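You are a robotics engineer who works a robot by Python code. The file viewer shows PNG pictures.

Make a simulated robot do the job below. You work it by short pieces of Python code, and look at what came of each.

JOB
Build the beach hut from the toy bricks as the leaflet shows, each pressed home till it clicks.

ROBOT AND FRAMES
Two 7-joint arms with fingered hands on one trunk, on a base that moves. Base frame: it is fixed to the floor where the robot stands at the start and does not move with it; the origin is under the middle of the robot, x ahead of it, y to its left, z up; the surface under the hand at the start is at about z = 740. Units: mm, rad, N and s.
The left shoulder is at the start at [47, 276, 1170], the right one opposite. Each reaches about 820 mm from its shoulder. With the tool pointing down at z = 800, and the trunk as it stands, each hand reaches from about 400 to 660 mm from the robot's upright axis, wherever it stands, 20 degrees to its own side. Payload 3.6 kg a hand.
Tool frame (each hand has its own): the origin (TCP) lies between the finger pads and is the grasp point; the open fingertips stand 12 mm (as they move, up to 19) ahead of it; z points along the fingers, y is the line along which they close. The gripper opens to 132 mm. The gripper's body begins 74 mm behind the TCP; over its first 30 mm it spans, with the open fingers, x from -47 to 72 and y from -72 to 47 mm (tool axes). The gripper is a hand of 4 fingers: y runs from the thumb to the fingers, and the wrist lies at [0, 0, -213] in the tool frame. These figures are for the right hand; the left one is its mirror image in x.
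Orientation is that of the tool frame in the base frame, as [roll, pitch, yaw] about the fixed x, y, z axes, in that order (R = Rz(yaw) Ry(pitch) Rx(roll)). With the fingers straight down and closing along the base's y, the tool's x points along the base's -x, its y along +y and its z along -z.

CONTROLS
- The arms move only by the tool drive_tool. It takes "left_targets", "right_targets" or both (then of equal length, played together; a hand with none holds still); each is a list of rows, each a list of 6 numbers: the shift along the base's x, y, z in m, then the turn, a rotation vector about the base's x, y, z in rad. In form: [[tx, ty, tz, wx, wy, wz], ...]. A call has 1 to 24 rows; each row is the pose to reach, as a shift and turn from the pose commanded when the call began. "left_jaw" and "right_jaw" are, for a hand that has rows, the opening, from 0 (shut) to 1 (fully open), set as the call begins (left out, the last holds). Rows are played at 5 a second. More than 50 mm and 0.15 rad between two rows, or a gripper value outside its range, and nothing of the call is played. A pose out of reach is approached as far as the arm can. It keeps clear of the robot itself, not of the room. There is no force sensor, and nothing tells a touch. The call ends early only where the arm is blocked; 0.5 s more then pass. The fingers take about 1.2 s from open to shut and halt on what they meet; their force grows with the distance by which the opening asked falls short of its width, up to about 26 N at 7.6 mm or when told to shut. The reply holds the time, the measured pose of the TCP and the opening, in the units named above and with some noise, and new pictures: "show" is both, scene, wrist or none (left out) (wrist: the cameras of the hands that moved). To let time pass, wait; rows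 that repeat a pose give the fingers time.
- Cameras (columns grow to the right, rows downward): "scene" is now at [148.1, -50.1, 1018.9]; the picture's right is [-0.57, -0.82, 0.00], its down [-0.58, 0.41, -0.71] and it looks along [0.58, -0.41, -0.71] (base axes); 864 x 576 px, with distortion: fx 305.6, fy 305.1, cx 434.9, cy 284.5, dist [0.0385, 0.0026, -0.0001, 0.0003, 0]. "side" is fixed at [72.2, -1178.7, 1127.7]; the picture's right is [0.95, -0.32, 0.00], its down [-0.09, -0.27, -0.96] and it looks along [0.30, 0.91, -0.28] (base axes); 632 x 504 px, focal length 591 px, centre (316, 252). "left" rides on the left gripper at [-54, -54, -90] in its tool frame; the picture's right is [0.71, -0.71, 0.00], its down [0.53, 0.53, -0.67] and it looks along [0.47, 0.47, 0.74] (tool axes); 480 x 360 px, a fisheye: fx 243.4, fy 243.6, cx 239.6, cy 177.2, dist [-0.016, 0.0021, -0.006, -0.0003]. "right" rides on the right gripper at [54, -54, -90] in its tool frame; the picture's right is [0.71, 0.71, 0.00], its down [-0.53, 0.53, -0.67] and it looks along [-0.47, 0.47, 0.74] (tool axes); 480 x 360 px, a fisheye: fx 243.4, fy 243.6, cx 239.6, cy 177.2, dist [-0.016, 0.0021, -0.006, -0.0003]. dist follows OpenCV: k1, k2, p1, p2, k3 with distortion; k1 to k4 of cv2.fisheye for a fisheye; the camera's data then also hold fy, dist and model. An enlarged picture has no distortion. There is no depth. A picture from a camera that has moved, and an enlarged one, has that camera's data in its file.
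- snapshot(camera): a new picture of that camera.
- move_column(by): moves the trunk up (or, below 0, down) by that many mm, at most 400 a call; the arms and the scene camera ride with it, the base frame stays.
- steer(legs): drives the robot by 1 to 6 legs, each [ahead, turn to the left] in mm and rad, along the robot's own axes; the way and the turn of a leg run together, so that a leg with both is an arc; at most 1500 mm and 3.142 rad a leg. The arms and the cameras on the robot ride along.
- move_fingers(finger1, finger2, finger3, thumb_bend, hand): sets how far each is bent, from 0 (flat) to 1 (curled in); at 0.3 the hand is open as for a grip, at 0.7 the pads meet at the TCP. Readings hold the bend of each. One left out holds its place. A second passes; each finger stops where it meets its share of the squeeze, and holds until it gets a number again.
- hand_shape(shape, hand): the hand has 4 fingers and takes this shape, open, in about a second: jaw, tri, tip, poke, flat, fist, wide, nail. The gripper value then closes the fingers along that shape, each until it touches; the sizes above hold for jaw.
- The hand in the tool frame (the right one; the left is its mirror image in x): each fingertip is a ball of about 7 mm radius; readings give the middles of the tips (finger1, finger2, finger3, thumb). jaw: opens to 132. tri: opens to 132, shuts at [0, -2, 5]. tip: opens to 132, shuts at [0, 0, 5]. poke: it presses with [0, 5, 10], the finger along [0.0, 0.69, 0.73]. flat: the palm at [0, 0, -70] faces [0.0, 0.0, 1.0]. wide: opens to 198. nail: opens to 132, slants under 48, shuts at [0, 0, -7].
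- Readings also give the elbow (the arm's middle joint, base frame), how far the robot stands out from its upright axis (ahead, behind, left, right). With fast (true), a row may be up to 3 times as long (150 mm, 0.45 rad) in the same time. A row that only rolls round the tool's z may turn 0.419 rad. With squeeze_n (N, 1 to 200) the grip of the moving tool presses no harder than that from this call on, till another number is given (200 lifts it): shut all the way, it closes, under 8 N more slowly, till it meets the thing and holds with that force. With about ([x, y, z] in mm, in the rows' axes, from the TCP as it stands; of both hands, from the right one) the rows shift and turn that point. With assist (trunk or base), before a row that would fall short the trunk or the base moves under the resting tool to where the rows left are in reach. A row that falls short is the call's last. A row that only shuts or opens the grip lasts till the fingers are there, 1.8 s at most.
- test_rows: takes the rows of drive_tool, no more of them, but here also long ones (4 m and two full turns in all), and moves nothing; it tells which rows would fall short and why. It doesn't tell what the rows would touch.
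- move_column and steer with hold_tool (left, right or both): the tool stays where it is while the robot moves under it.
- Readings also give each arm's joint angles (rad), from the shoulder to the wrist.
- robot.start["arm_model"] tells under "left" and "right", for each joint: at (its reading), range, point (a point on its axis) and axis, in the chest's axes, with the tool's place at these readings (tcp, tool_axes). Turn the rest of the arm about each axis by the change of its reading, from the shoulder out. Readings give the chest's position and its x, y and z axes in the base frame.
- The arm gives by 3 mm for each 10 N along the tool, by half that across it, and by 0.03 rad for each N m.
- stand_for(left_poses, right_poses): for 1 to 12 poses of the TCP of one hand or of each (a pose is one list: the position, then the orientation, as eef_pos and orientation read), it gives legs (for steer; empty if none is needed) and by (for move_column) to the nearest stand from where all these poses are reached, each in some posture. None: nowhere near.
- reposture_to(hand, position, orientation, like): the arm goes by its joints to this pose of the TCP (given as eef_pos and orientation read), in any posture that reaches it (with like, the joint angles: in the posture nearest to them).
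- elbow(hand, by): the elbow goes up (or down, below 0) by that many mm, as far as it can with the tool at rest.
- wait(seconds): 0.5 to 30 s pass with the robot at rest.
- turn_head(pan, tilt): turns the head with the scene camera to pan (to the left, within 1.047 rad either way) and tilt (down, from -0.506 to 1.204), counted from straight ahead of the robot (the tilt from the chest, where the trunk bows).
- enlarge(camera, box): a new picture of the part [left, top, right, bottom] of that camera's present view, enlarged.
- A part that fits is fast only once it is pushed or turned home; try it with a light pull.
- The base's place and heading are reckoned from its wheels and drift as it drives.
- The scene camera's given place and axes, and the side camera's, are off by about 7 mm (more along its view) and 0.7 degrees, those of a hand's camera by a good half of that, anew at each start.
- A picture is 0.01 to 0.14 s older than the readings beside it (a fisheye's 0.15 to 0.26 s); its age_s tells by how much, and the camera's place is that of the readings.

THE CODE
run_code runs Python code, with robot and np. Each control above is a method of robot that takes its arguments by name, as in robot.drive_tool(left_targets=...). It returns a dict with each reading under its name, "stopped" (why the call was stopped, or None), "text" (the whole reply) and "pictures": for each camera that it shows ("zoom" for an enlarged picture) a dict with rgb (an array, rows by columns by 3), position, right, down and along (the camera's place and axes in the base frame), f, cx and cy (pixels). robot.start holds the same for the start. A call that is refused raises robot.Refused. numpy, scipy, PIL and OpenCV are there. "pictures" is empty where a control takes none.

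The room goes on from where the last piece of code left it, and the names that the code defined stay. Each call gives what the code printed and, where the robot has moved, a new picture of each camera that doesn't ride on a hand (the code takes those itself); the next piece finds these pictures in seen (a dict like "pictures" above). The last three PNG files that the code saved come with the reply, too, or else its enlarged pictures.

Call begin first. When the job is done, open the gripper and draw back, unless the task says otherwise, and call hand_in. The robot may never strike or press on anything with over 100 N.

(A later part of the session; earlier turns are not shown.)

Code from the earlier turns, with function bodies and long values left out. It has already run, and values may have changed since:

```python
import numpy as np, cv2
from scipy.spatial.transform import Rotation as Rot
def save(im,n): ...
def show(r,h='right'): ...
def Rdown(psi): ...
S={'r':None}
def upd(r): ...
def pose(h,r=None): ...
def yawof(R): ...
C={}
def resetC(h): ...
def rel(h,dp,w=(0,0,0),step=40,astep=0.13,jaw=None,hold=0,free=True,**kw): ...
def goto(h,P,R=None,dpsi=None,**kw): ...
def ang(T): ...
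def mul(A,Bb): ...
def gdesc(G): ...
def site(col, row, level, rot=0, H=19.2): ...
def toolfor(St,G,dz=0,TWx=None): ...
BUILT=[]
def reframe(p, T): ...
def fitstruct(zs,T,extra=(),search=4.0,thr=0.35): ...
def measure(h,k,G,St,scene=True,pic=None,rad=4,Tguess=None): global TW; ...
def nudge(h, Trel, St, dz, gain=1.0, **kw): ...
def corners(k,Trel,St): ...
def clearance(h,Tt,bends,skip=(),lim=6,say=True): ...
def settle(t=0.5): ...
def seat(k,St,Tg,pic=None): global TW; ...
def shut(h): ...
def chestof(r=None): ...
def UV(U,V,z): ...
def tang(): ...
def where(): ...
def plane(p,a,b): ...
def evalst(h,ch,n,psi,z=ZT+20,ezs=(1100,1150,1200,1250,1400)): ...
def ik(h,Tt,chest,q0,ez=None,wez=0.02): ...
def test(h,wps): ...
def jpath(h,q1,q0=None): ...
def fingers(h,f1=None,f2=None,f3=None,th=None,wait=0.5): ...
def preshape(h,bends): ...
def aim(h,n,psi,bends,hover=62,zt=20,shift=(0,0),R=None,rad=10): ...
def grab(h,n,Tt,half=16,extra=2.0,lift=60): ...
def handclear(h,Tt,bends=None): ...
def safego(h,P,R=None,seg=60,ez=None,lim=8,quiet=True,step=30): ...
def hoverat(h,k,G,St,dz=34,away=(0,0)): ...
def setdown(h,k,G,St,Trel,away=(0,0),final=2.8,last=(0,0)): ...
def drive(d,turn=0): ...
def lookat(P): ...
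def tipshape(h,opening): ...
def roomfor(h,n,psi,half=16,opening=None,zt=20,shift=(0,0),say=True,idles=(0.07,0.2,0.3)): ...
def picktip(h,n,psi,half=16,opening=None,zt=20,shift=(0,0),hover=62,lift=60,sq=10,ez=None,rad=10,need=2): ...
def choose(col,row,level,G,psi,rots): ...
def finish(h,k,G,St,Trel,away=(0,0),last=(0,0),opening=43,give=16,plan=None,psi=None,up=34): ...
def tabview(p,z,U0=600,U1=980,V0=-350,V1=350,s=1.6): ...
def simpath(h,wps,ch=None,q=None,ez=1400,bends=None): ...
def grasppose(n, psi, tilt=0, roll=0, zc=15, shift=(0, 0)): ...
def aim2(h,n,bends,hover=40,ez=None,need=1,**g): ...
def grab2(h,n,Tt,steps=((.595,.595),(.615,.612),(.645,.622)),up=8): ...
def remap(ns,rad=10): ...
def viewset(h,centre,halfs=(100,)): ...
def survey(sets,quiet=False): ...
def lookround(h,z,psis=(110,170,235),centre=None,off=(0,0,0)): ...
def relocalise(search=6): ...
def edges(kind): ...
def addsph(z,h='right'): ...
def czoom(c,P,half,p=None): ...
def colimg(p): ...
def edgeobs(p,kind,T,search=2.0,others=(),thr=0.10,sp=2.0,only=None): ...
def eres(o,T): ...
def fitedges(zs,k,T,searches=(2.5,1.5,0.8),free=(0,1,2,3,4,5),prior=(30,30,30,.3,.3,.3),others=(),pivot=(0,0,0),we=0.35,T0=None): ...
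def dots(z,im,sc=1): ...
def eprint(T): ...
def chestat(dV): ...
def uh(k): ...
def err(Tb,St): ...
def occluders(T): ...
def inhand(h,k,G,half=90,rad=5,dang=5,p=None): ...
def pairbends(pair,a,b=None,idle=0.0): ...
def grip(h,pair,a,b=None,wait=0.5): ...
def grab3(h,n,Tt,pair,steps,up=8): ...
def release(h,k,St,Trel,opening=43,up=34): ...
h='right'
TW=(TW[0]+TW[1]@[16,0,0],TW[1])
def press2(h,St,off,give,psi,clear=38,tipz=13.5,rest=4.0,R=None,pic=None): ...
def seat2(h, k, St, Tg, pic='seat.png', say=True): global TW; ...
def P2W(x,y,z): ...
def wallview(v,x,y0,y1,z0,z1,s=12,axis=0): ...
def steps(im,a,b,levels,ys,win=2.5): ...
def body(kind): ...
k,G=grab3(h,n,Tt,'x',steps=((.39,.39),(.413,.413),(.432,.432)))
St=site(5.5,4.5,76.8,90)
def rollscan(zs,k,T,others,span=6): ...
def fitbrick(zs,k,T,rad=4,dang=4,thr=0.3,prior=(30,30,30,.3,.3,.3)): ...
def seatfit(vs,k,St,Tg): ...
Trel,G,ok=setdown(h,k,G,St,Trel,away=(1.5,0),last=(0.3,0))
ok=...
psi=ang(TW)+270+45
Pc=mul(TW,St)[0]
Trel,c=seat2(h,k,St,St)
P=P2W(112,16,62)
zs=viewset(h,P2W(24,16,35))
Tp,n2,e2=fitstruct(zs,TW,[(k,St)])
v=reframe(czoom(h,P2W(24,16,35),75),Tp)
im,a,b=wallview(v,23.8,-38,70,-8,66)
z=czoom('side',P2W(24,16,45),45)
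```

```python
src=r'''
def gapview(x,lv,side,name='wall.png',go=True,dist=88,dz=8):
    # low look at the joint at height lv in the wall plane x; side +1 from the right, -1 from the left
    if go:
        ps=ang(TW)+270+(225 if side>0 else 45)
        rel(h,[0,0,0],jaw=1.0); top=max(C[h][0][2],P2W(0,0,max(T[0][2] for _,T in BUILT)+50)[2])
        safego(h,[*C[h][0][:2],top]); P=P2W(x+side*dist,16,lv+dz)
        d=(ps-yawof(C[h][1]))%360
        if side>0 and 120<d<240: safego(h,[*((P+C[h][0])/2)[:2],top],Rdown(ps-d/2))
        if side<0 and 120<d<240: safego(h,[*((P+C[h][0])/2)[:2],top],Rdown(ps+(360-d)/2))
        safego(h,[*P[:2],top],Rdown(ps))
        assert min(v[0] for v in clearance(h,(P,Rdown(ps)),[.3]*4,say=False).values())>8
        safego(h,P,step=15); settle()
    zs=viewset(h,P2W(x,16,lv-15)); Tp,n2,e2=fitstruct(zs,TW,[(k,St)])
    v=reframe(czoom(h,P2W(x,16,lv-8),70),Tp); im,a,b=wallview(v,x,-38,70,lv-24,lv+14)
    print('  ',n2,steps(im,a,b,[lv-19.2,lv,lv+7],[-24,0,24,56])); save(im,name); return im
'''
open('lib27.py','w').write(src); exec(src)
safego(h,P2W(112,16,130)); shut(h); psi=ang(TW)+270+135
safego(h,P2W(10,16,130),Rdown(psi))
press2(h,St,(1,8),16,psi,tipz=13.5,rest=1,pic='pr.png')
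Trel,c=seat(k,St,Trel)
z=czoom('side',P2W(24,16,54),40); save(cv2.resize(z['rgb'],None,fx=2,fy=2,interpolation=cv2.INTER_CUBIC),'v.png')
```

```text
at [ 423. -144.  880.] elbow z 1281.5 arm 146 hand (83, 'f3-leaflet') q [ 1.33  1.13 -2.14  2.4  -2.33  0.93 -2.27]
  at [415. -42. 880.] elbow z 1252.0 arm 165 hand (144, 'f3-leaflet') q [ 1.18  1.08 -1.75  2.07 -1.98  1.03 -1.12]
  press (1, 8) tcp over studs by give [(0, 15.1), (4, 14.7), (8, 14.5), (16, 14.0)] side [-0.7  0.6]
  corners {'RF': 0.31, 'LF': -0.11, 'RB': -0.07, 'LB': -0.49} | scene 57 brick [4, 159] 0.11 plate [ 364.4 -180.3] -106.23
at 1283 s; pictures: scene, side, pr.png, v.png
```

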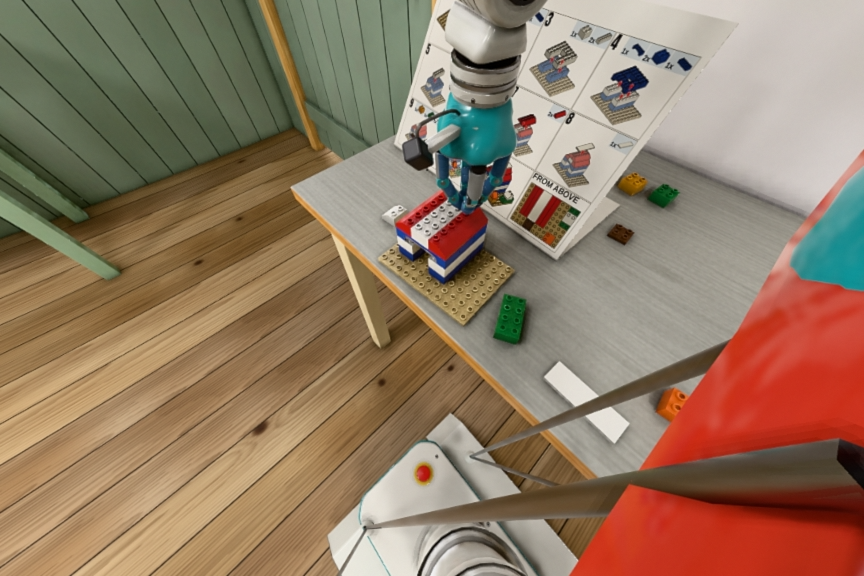

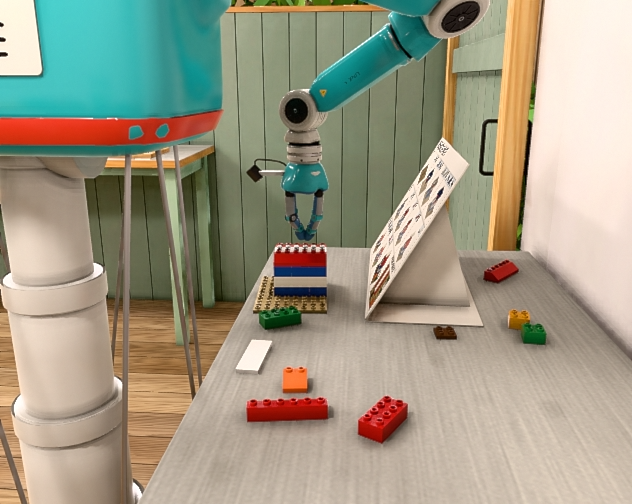

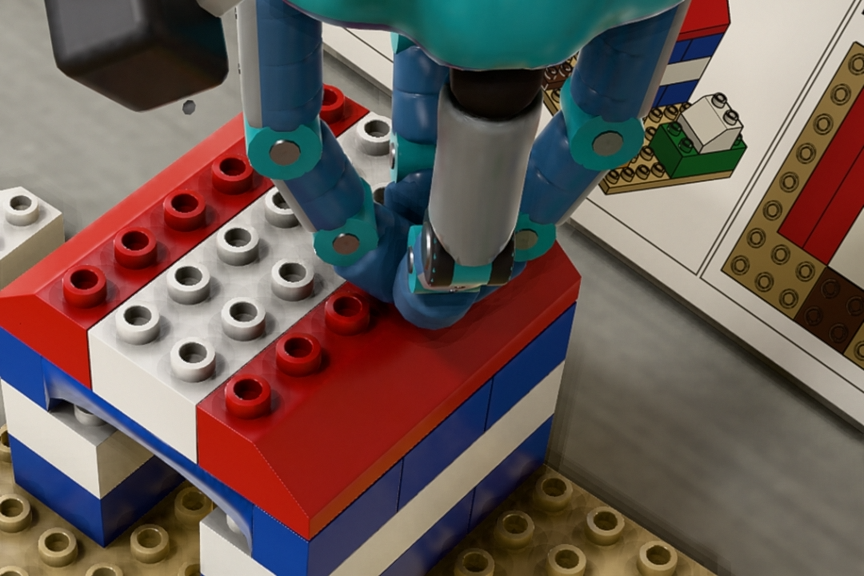

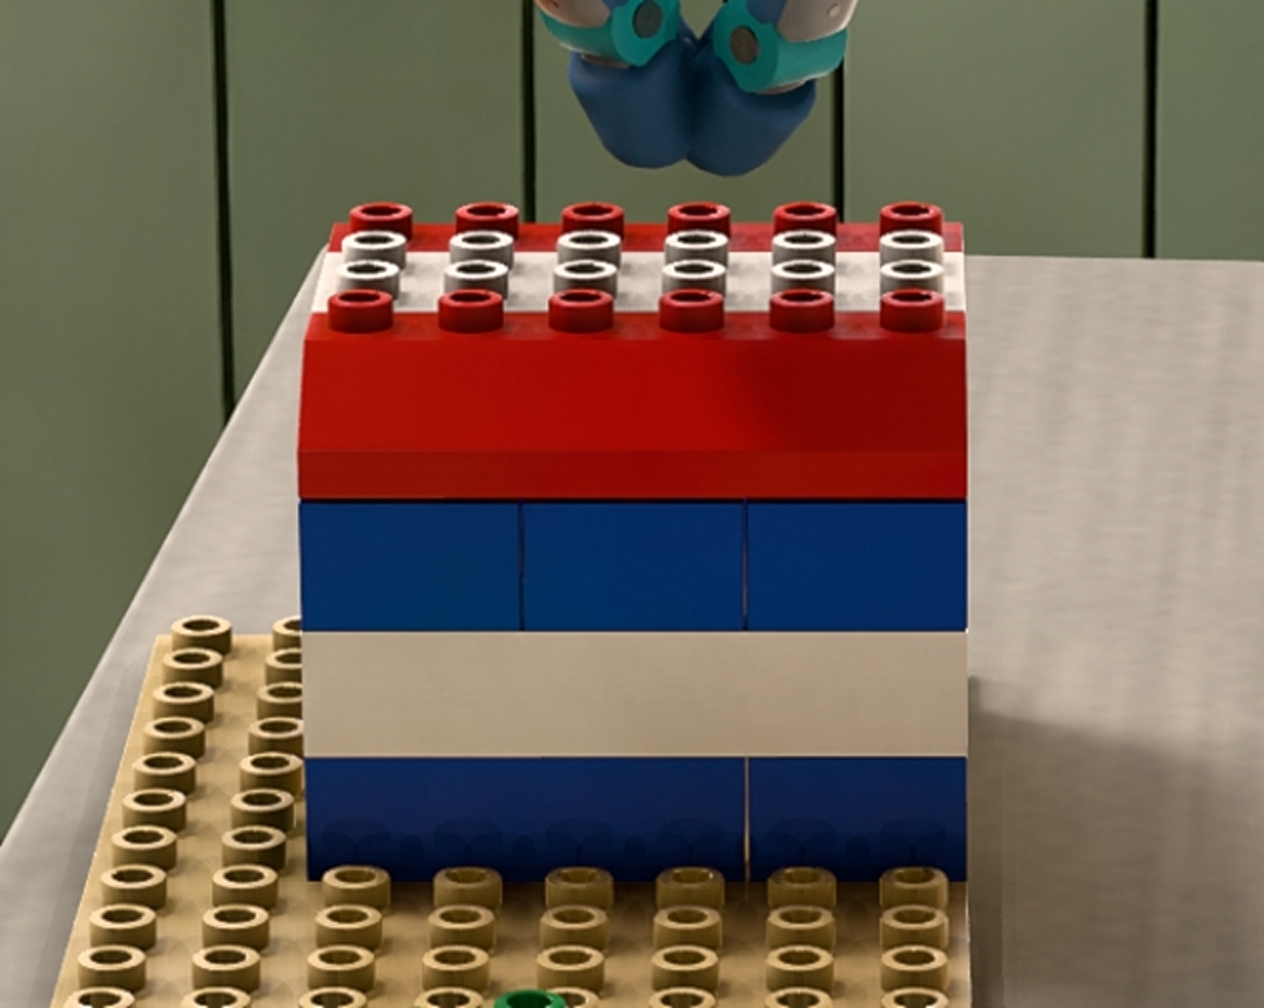

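```python
src=r'''
def straddle(h,xc,yc,lv,half,psi,Fmax=46,drop=7.5,pic='pr.png',tilt=0):
    # thumb and finger on the two slopes; xc the hand's middle, half the tips' distance from it, lv the stud level of the slopes
    R=Rdown(psi)@Rot.from_euler('x',tilt,degrees=True).as_matrix()
    z0=lv+3
    safego(h,[*P2W(xc,yc,0)[:2],max(C[h][0][2],P2W(0,0,lv+45)[2])],R)
    tipshape(h,2*(half-7)); show(S['r'],h)
    goto(h,P2W(xc,yc,z0+12),R,step=10); settle(); goto(h,P2W(xc,yc,z0+3),step=4); z=z0+3
    while True:
        z-=3; r=goto(h,P2W(xc,yc,z),step=3,free=False,hold=1); p=(pose(h)[0]-TW[0])@TW[1]; F=(p[2]-z)/0.3
        ft=np.array(r[h+'_fingertips'])
        print('  cmd %.1f at %.1f x %.1f F %.0f'%(z-z0,p[2]-z0,p[0]-xc,F),'f2',ft[1,1:],'th',ft[3,1:])
        if r['stopped'] or F>Fmax or p[2]<z0-drop or z<z0-26: break
    if pic: save(czoom('scene',P2W(xc,yc,lv),50)['rgb'],pic)
    goto(h,P2W(xc,yc,z0+14),step=4); goto(h,P2W(xc,yc,lv+45),step=12); settle()
def sideview(x,lv,name='v.png'):
    z=czoom('side',P2W(x,16,lv),40); save(cv2.resize(z['rgb'],None,fx=2,fy=2,interpolation=cv2.INTER_CUBIC),name)
'''
open('lib28.py','w').write(src); exec(src)
straddle(h,-25,16,76.8,42,ang(TW)+270+180)
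Trel,c=seat(k,St,Trel); sideview(24,54)
```

```text
at [412.  -7. 871.] elbow z 1261.9 arm 164 hand (139, 'f3-leaflet') q [ 1.28  1.01 -1.86  1.93 -1.88  0.93 -1.97]
tip 69.6 [0.07, 0.49, 0.07, 0.49] [[94.1, -0.4, -7.8], [-0.2, 40.7, 5.3], [-94.4, -0.2, -6.8], [0.0, -42.0, 4.5]]
  cmd 0.0 at 0.0 x 0.1 F 0 f2 [40.7  5.3] th [-42.    4.5]
  cmd -3.0 at -1.7 x 1.0 F 4 f2 [40.7  5.3] th [-42.    4.5]
  cmd -6.0 at -3.9 x -0.3 F 7 f2 [43.3  5.5] th [-42.    4.5]
  cmd -9.0 at -3.8 x -0.6 F 17 f2 [43.3  5.5] th [-43.3   5.3]
  cmd -12.0 at -3.9 x -0.8 F 27 f2 [43.3  5.5] th [-43.3   5.3]
  cmd -15.0 at -4.3 x -1.7 F 36 f2 [43.3  5.5] th [-43.3   5.3]
  cmd -18.0 at -4.7 x -1.7 F 44 f2 [43.9  5.8] th [-43.7   4.1]
  cmd -21.0 at -4.8 x -0.5 F 54 f2 [43.9  5.8] th [-43.9   5.7]
  corners {'RF': 0.12, 'LF': 0.01, 'RB': -0.05, 'LB': -0.16} | scene 58 brick [5, 162] 0.15 plate [ 364.3 -180.2] -106.22
at 1300 s; pictures: scene, side, pr.png, v.png
```

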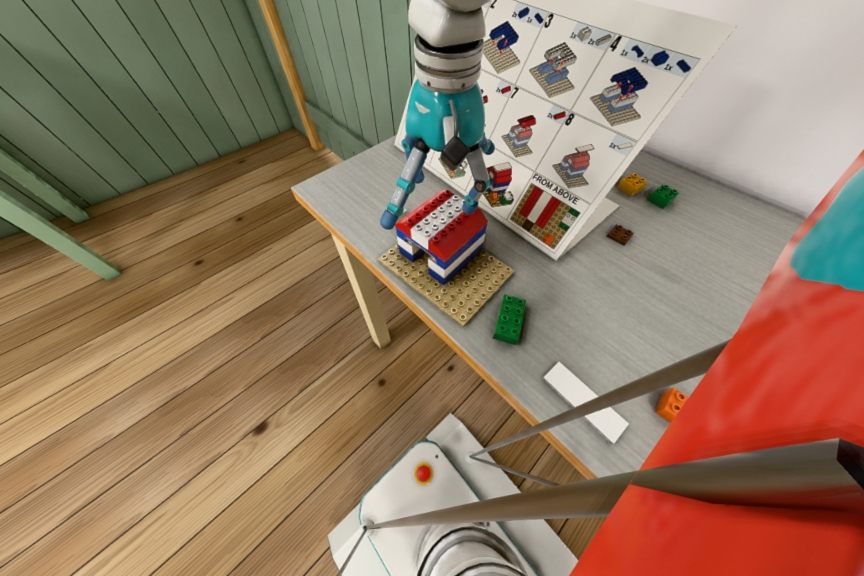

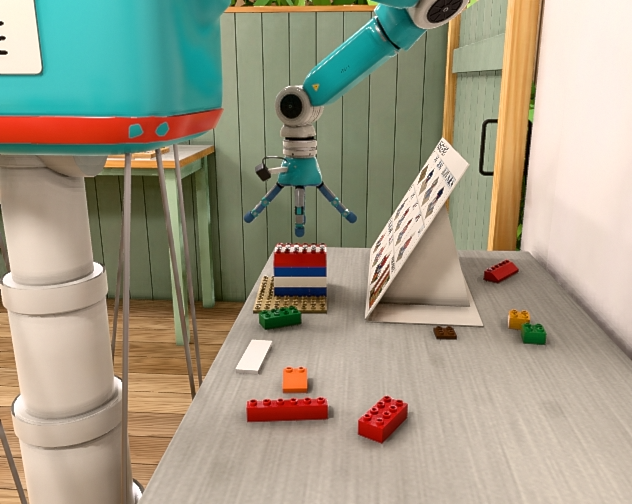

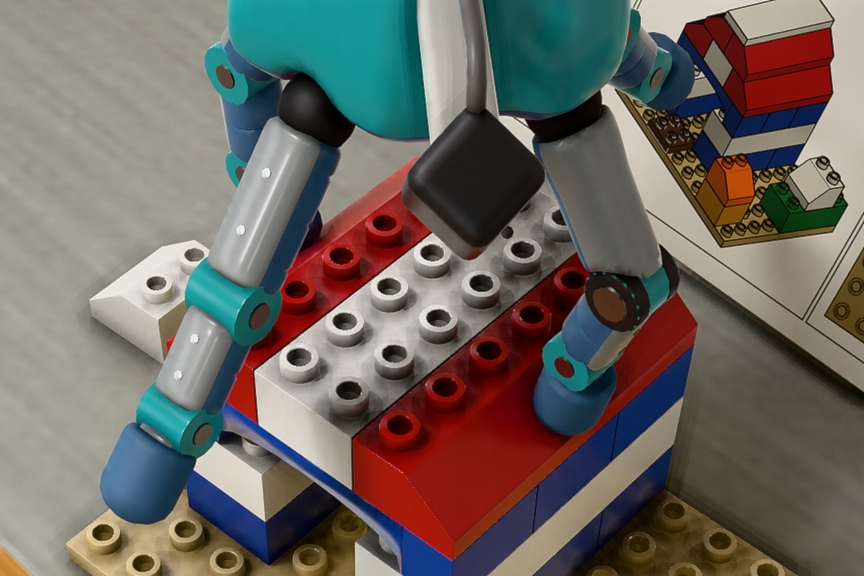

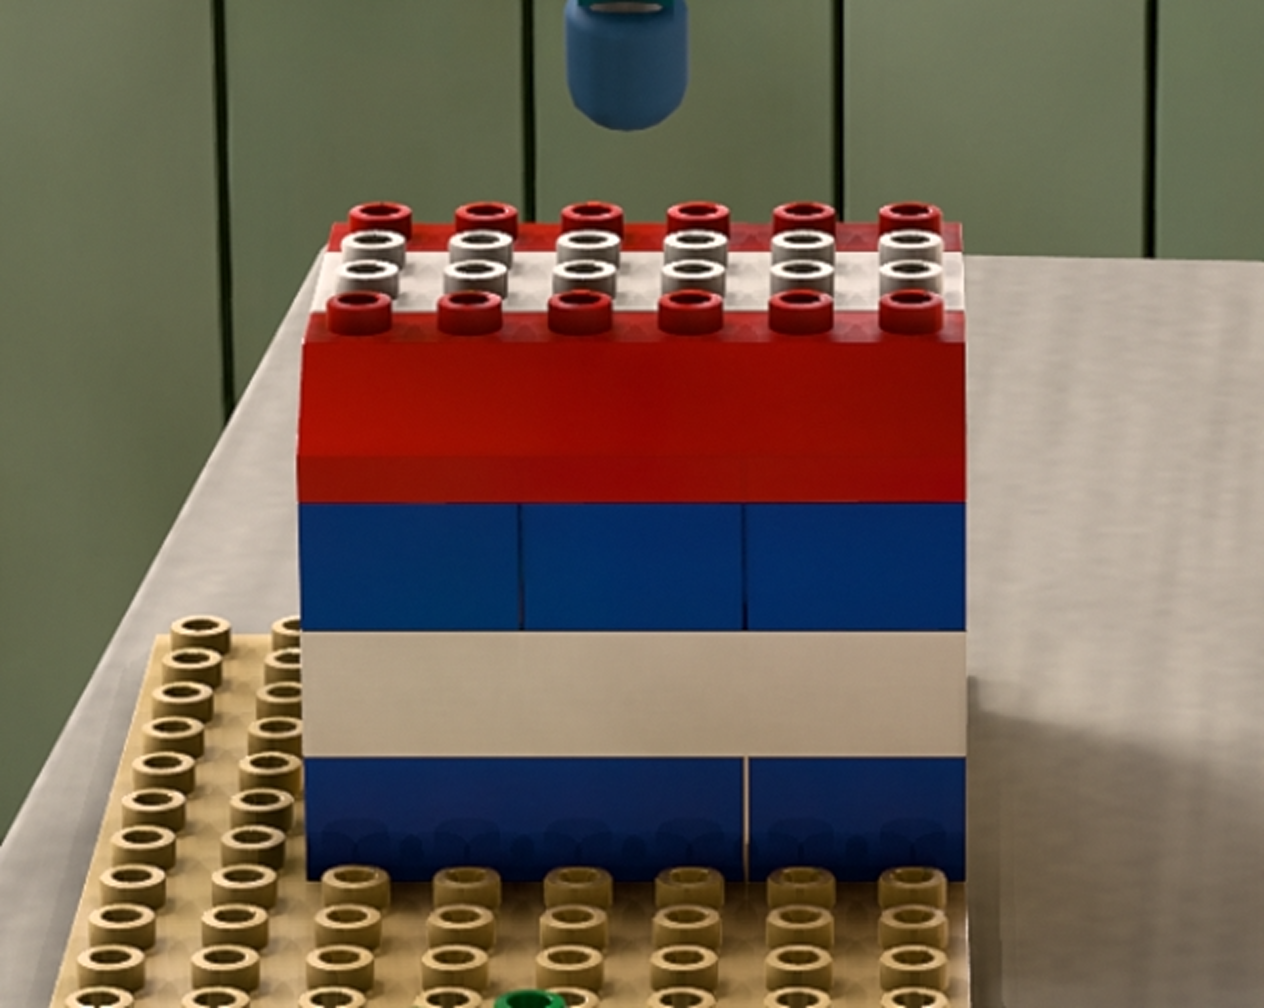

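```python
BUILT.append((k,St))
rel(h,[0,0,0],jaw=1.0); safego(h,UV(420,-20,900),Rdown(260)); safego(h,UV(420,-20,900),Rdown(190))
r=upd(robot.steer(legs=[[-240,0]])); resetC('right'); resetC('left'); where()
lookat(UV(430,-230,745)); relocalise(); remap(['rc','or','red4','g4'])
print(S['r']['chest position'],S['r']['trunk travel left (down, up)'])
n='rc'; bends=pairbends('x',.355); g=dict(psi=189+tang(),zc=13.5,shift=(0,2.5))
Tt=grasppose(n,**g); clearance(h,Tt,bends,skip=[n],lim=30)
for dz in (0,100):
    c=chestof(); c=(c[0]+[0,0,dz],c[1])
    simpath(h,[(UV(440,-330,850),Tt[1]),(Tt[0]+[0,0,60],Tt[1]),Tt],ch=c,ez=1180+dz,bends=bends)
```

```text
at [420. -20. 900.] elbow z 1257.3 arm 173 hand (87, 'f3-leaflet') q [ 1.16  1.1  -1.66  2.03 -1.92  1.08 -0.53]
  at [420. -20. 900.] elbow z 1237.3 arm 152 hand (107, 'f1-leaflet') q [ 1.03  1.1  -1.5   2.02 -1.94  1.17  0.63]
base UV [ 126. -611.] heading 88.4
  drift at plate [-1.6  0.2  0. ] 0.1 63 0.07 z 750.1
base UV [ 127. -610.] heading 88.3
   rc 0.68 6 moved [-0.2 -0. ] -0.0 UV [ 444. -435.]
   or 0.64 2 moved [-0.2 -0.1] -0.0 UV [ 445. -370.]
   red4 0.64 8 moved [-0.3 -0.1] -0.1 UV [ 558. -452.]
   g4 0.68 8 moved [0.2 0.2] 0.0 UV [ 395. -163.]
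[-97.5, -621.4, 1283.7] [-561.0, 115.0]
  clearance {'f1': (5.7, 'table'), 'f2': (23.0, 'table'), 'f3': (5.7, 'table'), 'th': (11.3, 'or')}
   [ 440. -330.  850.] miss 0.0 elbow [ 672. -458. 1180.] [ 0.61  1.15 -1.27  2.13 -2.21  1.21  1.  ] arm 157 hand (152, 'cam-leaflet')
   [ 444. -437.  817.] miss 0.0 elbow [ 685. -492. 1180.] [ 0.51  1.22 -1.54  2.29 -2.56  1.11  1.26] arm 144 hand (221, 'cam-leaflet')
   [ 444. -437.  757.] miss 0.0 elbow [ 641. -408. 1180.] [ 0.86  1.02 -2.08  2.08 -2.7   0.85  1.63] arm 188 hand (208, 'cam-leaflet')
   [ 440. -330.  850.] miss 0.0 elbow [ 623. -386. 1280.] [ 0.91  0.96 -1.88  1.81 -2.29  0.79  1.23] arm 205 hand (152, 'cam-leaflet')
   [ 444. -437.  817.] miss 0.2 elbow [ 586. -357. 1269.] [ 1.01  0.79 -2.38  1.92 -2.83  0.69  1.98] arm 243 hand (221, 'cam-leaflet')
   [ 444. -437.  757.] miss 0.8 elbow [ 564. -369. 1225.] [ 0.89  0.68 -2.36  1.66 -2.83  0.59  1.98] arm 246 hand (208, 'cam-leaflet')
at 1312 s; pictures: scene, side, 2372_zoom.png, 2373_zoom.png, 2374_zoom.png
```

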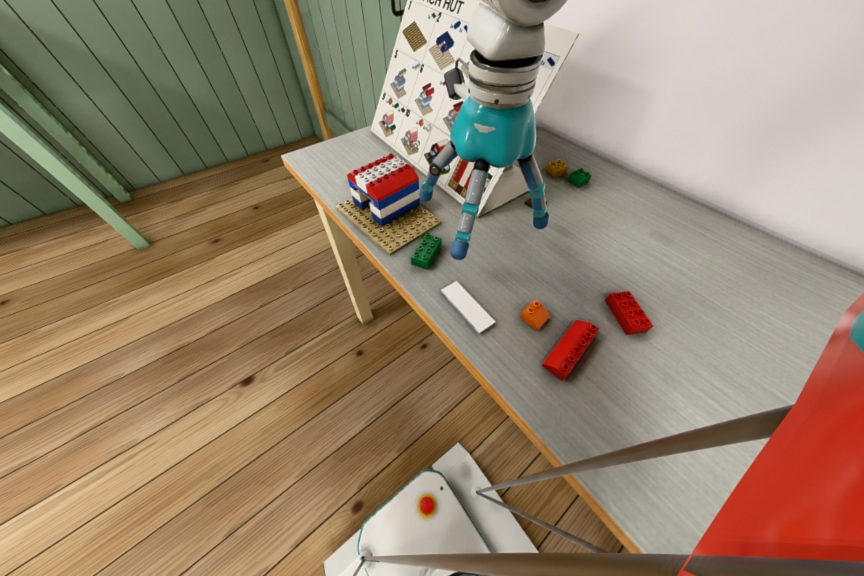

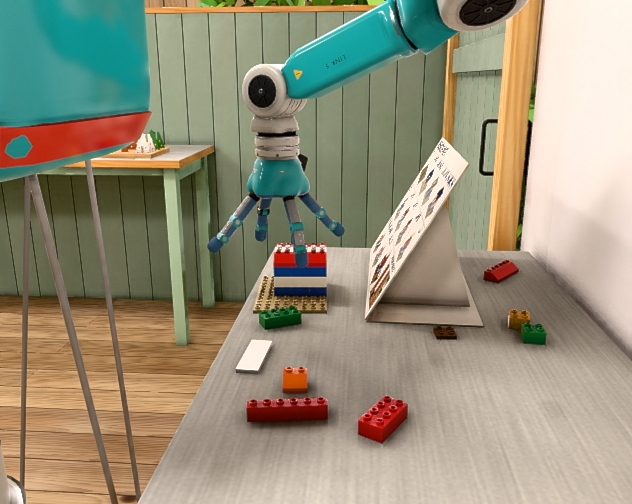

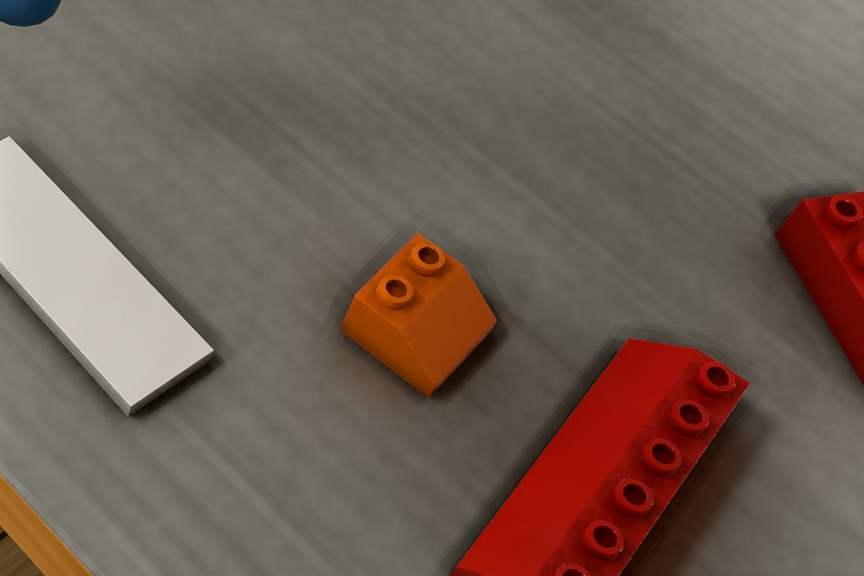

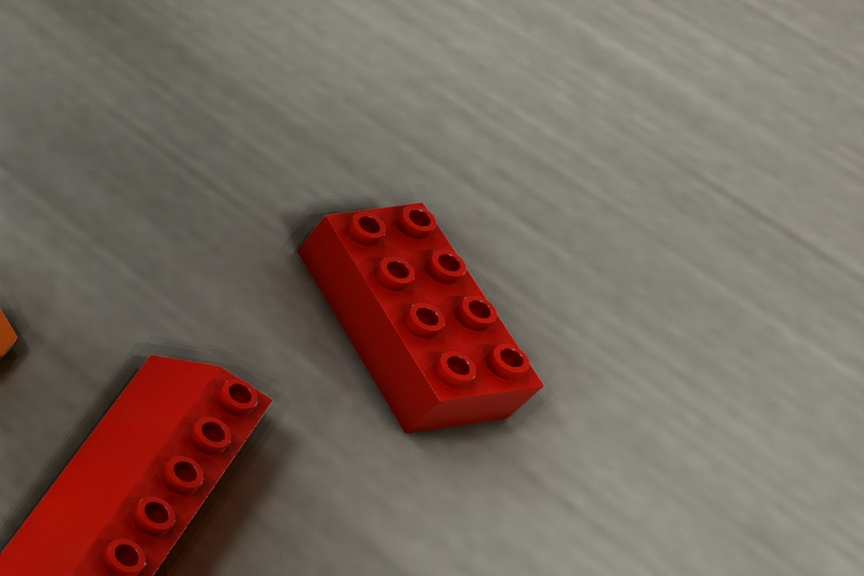

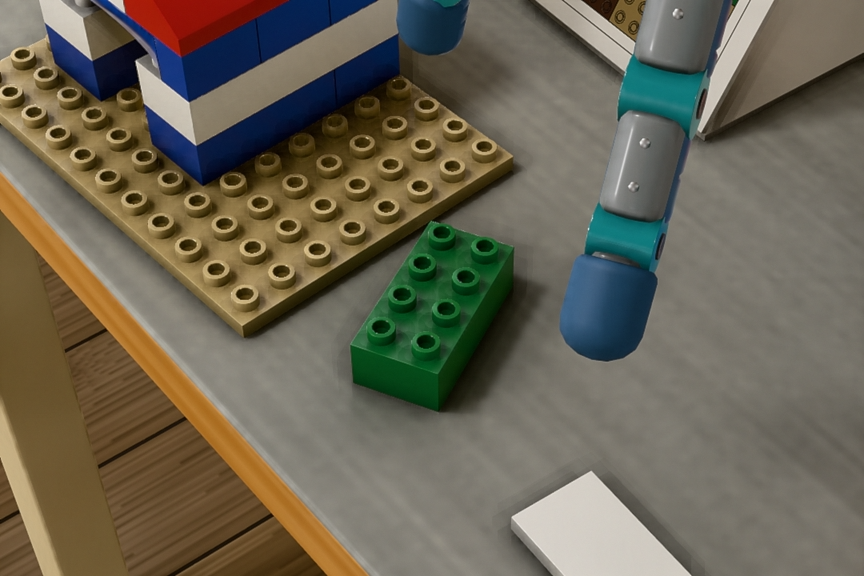

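```python
preshape(h,bends)
safego(h,UV(440,-330,850),Tt[1]); safego(h,Tt[0]+[0,0,65],Tt[1],seg=40)
Tt=aim2(h,n,bends,hover=45,**g)
k,G=grab3(h,n,Tt,'x',steps=((.39,.39),(.413,.413),(.432,.432)))
```

```text
at [ 440. -330.  850.] elbow z 1208.2 arm 160 hand (146, 'f1-leaflet') q [ 0.79  1.18 -1.5   2.14 -2.2   1.1   1.09]
  at [ 444. -438.  822.] elbow z 1185.6 arm 142 hand (155, 'cam-leaflet') q [ 0.56  1.24 -1.58  2.33 -2.56  1.1   1.29]
  at [ 444. -437.  802.] elbow z 1173.9 arm 147 hand (217, 'cam-leaflet') q [ 0.55  1.2  -1.61  2.26 -2.6   1.08  1.3 ]
rc score 0.67 6 [ 261.05 -573.18  762.4 ] [  0.     0.   167.72] err 0.42
  clearance {'f1': (5.7, 'table'), 'f3': (5.7, 'table')}
  before (array([-0.98, -1.04, -2.28]), 'tilt', array([ 1.22, -0.25]), 'yaw -179.85') [6, 128] 0.06
fingers 97.6 [0.43, 0.02, 0.42, 0.03] [[52.6, -0.1, 5.2], [0.6, 98.3, -11.0], [-52.6, 0.0, 5.2], [0.5, -98.9, -13.8]]
  in hand (array([-1.01, -1.15, -2.4 ]), 'tilt', array([ 0.97, -0.57]), 'yaw -179.60') [6, 122] 0.14 level [ -1.18  -0.42 167.59]
at 1330 s; pictures: scene, side, pick.png
```

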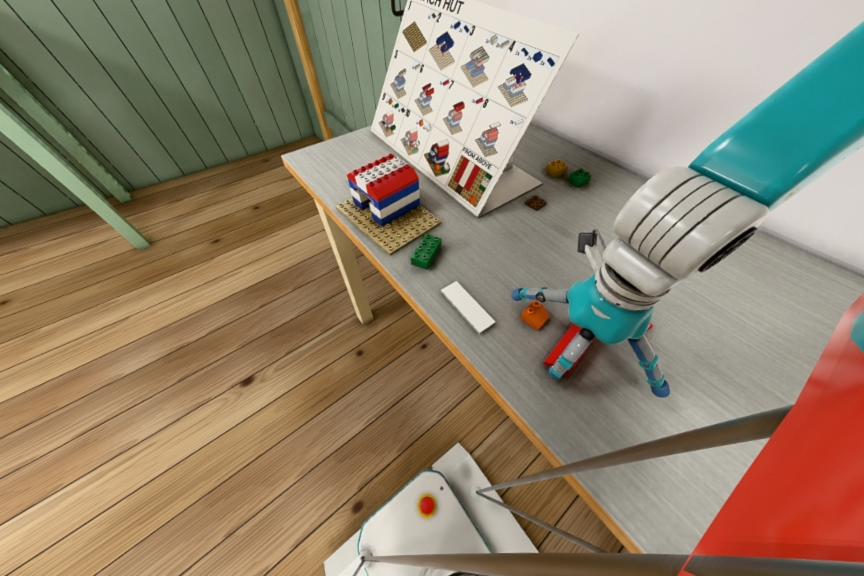

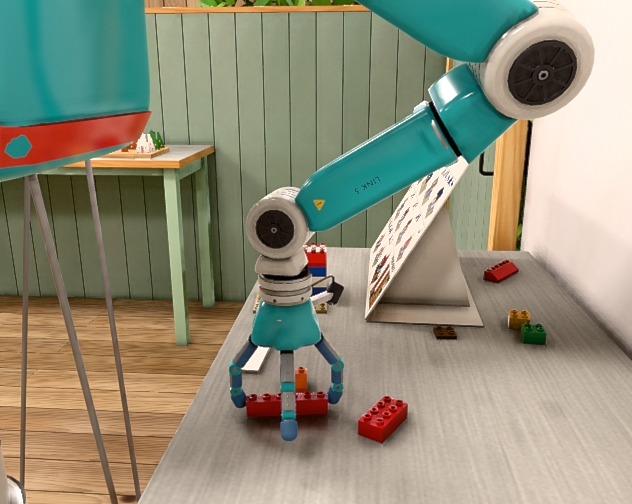

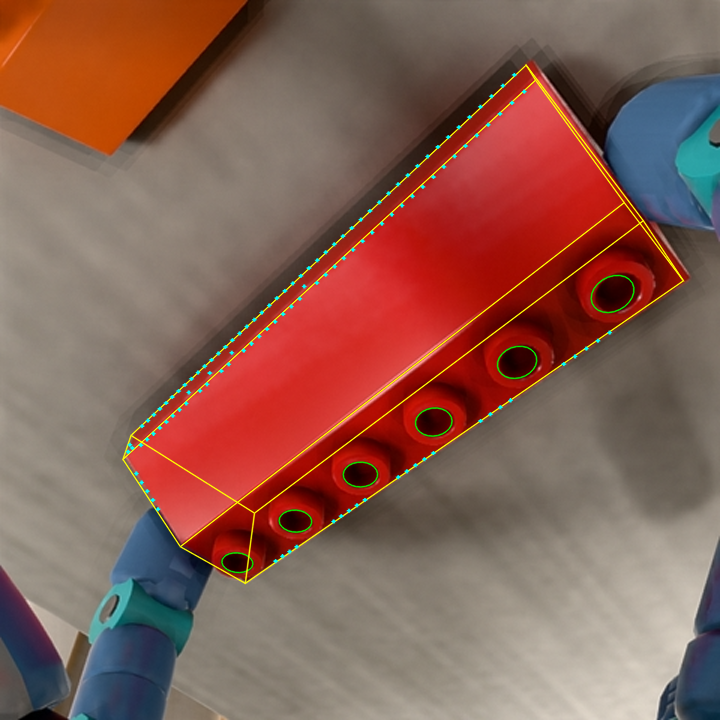

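```python
St=site(2.5,4.5,96.0,270); Tt=toolfor(St,G,36); print(yawof(Tt[1]))
safego(h,C[h][0]+[0,0,45],step=12)
safego(h,UV(430,-300,860),step=25); safego(h,UV(420,-120,905),Tt[1],step=25)
drive(160); safego(h,UV(412,0,905),step=25); drive(125); lookat(UV(430,-60,770)); relocalise()
Trel,G=hoverat(h,k,G,St,dz=30); eprint(Trel)
```

```text
164.28425530785154
  at [ 444. -438.  810.] elbow z 1182.1 arm 145 hand (212, 'cam-leaflet') q [ 0.56  1.21 -1.61  2.29 -2.59  1.09  1.3 ]
  at [ 430. -300.  860.] elbow z 1210.7 arm 151 hand (148, 'cam-leaflet') q [ 0.85  1.13 -1.48  2.07 -2.12  1.13  1.06]
  at [ 420. -120.  905.] elbow z 1217.4 arm 171 hand (118, 'f1-leaflet') q [ 1.1   0.86 -1.37  1.41 -1.74  1.25  0.67]
base UV [ 132. -447.] heading 88.6
[ 422. -120.  905.] elbow [ 658. -238. 1231.] 159
  at [412.   0. 905.] elbow z 1218.9 arm 148 hand (127, 'f1-leaflet') q [ 1.06  0.91 -1.38  1.6  -1.8   1.25  0.82]
base UV [ 137. -326.] heading 88.6
[412.   1. 902.] elbow [ 655. -106. 1226.] 139
  drift at plate [ 0.7 -0.3  0. ] 0.08 66 0.05 z 749.7
base UV [ 136. -325.] heading 88.5
  at [411.   7. 902.] elbow z 1226.6 arm 139 hand (135, 'f1-leaflet') q [ 0.96  1.09 -1.43  2.09 -1.99  1.25  1.14]
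  at [412.   7. 874.] elbow z 1204.6 arm 123 hand (120, 'f1-leaflet') q [ 0.91  1.05 -1.45  2.02 -2.04  1.21  1.13]
  off [-0.74  1.16 32.31] deg [ 0.74 -1.28  0.24] | hand 11/0.02 scene 52/0.05 brick [6, 6, 116, 149] 0.19
  in hand (array([-0.06, -2.04, -3.49]), 'tilt', array([-0.37,  0.33]), 'yaw 179.94')
fingers 97.6 [0.43, 0.02, 0.42, 0.03] [[52.6, -0.1, 5.2], [0.6, 98.3, -11.0], [-52.6, 0.0, 5.2], [0.5, -98.9, -13.8]]
  clearance {'f1': (7.7, 'built10'), 'f3': (9.0, 'built10')}
    right {0: (42, -0.05), 2: (23, 0.2), 4: (43, 0.42), 5: (1, 0.68), 13: (5, -0.22), 14: (2, -0.02)}
    scene {1: (46, -0.2), 2: (45, 0.06), 4: (33, 0.21), 6: (8, 0.49), 7: (2, 0.3), 8: (3, -0.7), 10: (4, -0.02), 11: (8, 0.11)}
at 1351 s; pictures: scene, side, place.png
```

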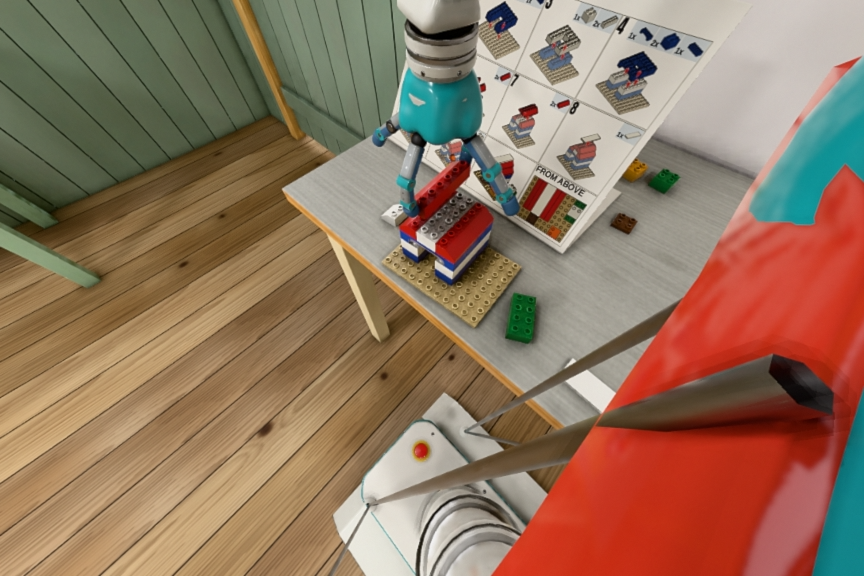

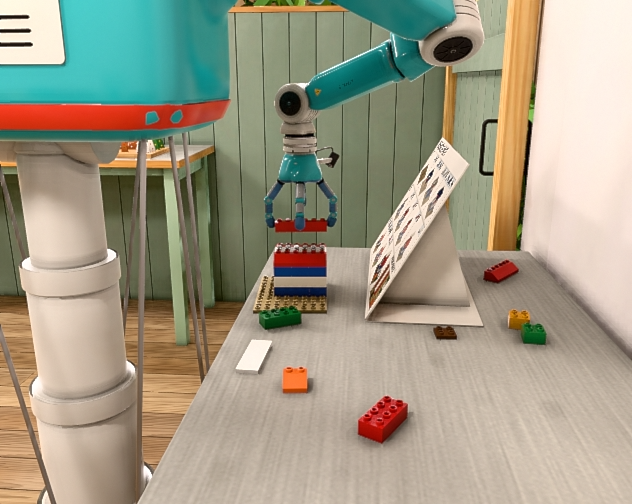

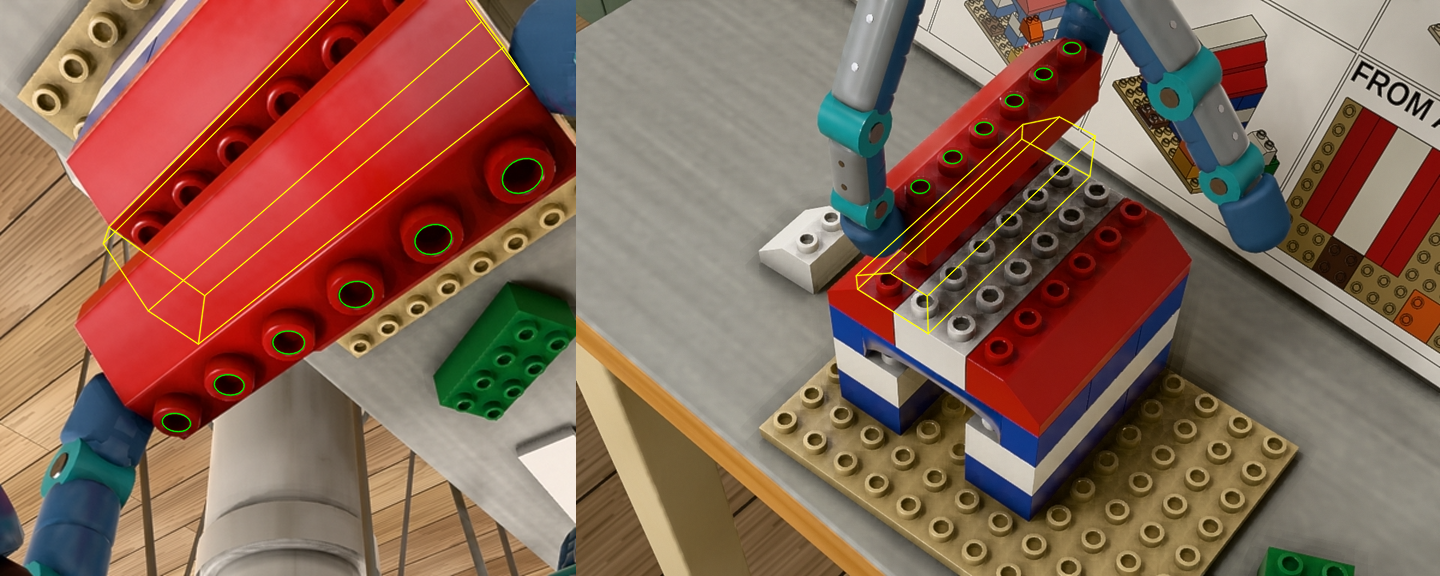

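```python
nudge(h,Trel,St,15); Trel,G=measure(h,k,G,St); print(gdesc(G))
Trel,G,ok=setdown(h,k,G,St,Trel); print(ok,gdesc(G)); eprint(Trel)
if ok:
    Trel,ok=release(h,k,St,Trel,opening=108,up=30); print(ok); eprint(Trel)
```

```text
off [ 0.2  -0.24 14.67] deg [ 0.33 -0.51  0.07] | hand 11/0.02 scene 47/0.05 brick [6, 6, 118, 144] 0.20
(array([-0.03, -2.21, -3.49]), 'tilt', array([-0.87,  0.37]), 'yaw -179.92')
  off [-0.57 -0.32  9.97] deg [-0.1  -0.02  0.22] | hand 16/0.02 scene 49/0.04 brick [6, 6, 118, 141] 0.13
  off [ 0.2  -0.49  7.23] deg [-0.08  0.01 -0.27] | hand 16/0.03 scene 49/0.05 brick [6, 6, 117, 147] 0.15
  off [-0.41  0.04  3.81] deg [0.   2.14 0.01] | hand 22/0.03 scene 50/0.05 brick [6, 6, 116, 146] 0.22
True (array([-0.03, -2.33, -4.46]), 'tilt', array([1.25, 0.44]), 'yaw -179.84')
    right {0: (42, -0.57), 2: (21, 0.01), 4: (44, 0.04), 5: (2, -0.68), 13: (5, -0.8), 14: (2, -0.76)}
    scene {1: (46, 0.24), 2: (43, 0.04), 4: (33, -0.11), 6: (8, 0.22), 7: (2, 0.26), 8: (3, 0.71), 10: (3, 0.04), 11: (8, -0.28)}
  off [-0.52  0.22  3.55] deg [-0.04  2.03 -0.01] | hand 26/0.03 scene 48/0.04 brick [6, 6, 133, 171] 0.15
  corners {'LB': 3.79, 'RB': 3.22, 'LF': 3.84, 'RF': 3.27}
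True
    right {0: (46, -0.09), 2: (29, 0.11), 4: (46, 0.01), 12: (2, -0.14), 13: (8, -0.41), 14: (2, -0.71)}
    scene {1: (46, 0.21), 2: (44, 0.08), 4: (33, -0.18), 6: (8, 0.17), 7: (2, 0.44), 8: (8, 0.6), 10: (14, -0.03), 11: (8, -0.25), 12: (6, -0.05), 14: (2, -0.05)}
at 1359 s; pictures: scene, side, place.png
```

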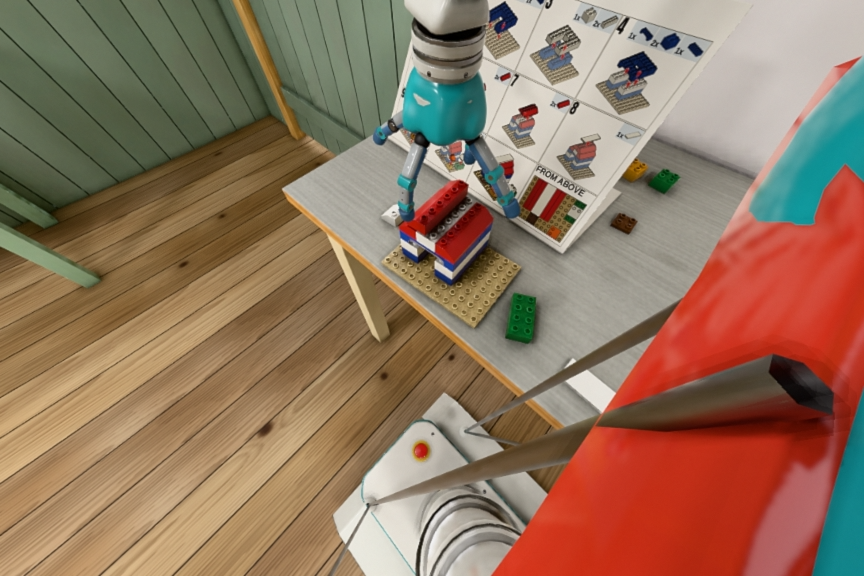

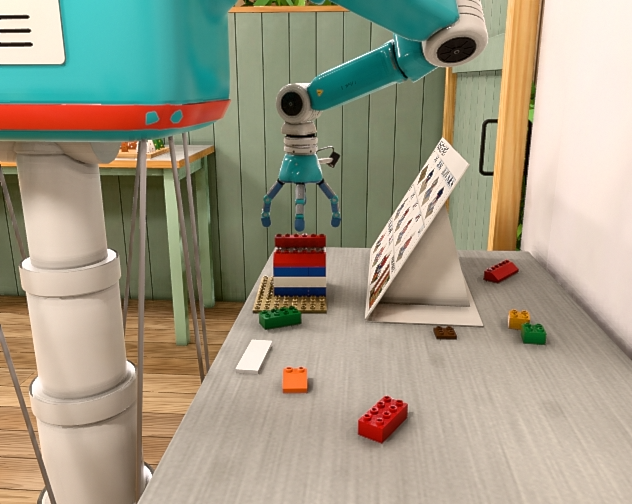

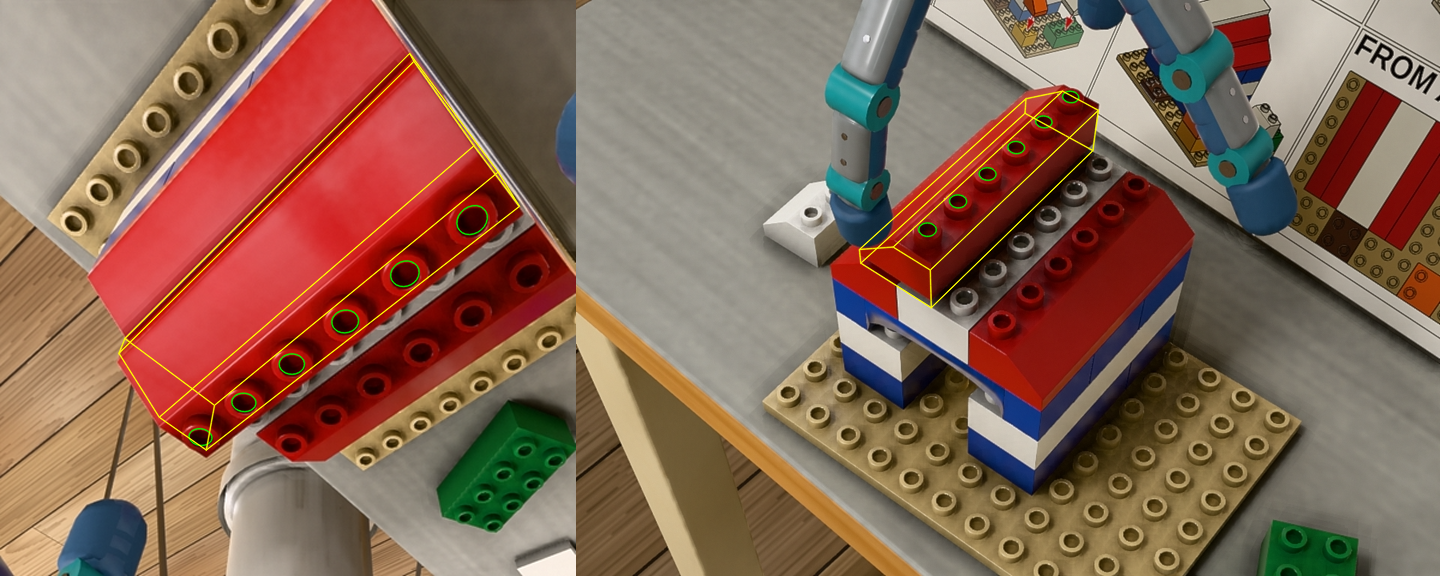

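```python
rel(h,[0,0,22]); shut(h); psi=ang(TW)+270+45
Pc=mul(TW,St)[0]; safego(h,Pc+[0,0,48],Rdown(psi))
press2(h,St,(0.5,8),11,psi,tipz=13.5,pic='pr.png')
goto(h,Pc+[0,0,50]); rel(h,[0,0,0],jaw=1.0); safego(h,Pc+TW[1]@[-25,0,42],Rdown(psi)); settle()
Trel,_=measure(h,k,None,St,Tguess=(St[0]+[0,0,1.5],St[1]),pic='place.png'); print(corners(k,Trel,St)); eprint(Trel)
```

```text
at [410.   8. 893.] elbow z 1233.1 arm 142 hand (161, 'f1-leaflet') q [ 1.01  1.09 -1.52  2.07 -2.01  1.17  0.39]
  press (0.5, 8) tcp over studs by give [(0, 17.6), (4, 17.2), (8, 17.6), (11, 15.9)] side [1. 0.]
  at [408.  33. 887.] elbow z 1231.0 arm 147 hand (126, 'f2-leaflet') q [ 1.03  1.04 -1.52  1.97 -1.96  1.16  0.33]
  off [0.1  0.04 1.58] deg [-1.16  2.09  0.02] | hand 25/0.05 scene 51/0.05 brick [6, 5, 98, 121] 0.13
{'LB': 1.04, 'RB': 0.46, 'LF': 2.66, 'RF': 2.07}
    right {0: (1, 0.07), 2: (19, -0.14), 4: (46, 0.05), 7: (6, 0.41), 8: (8, -0.03), 9: (2, 0.37), 12: (6, -0.4), 13: (8, -0.33), 14: (2, -0.36)}
    scene {2: (41, 0.07), 4: (25, -0.21), 6: (7, 0.51), 7: (2, 0.61), 8: (8, 0.23), 10: (14, 0.11), 11: (8, -0.05), 12: (6, -0.33), 13: (8, 0.04), 14: (2, 0.13)}
at 1379 s; pictures: scene, side, pr.png, place.png
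```

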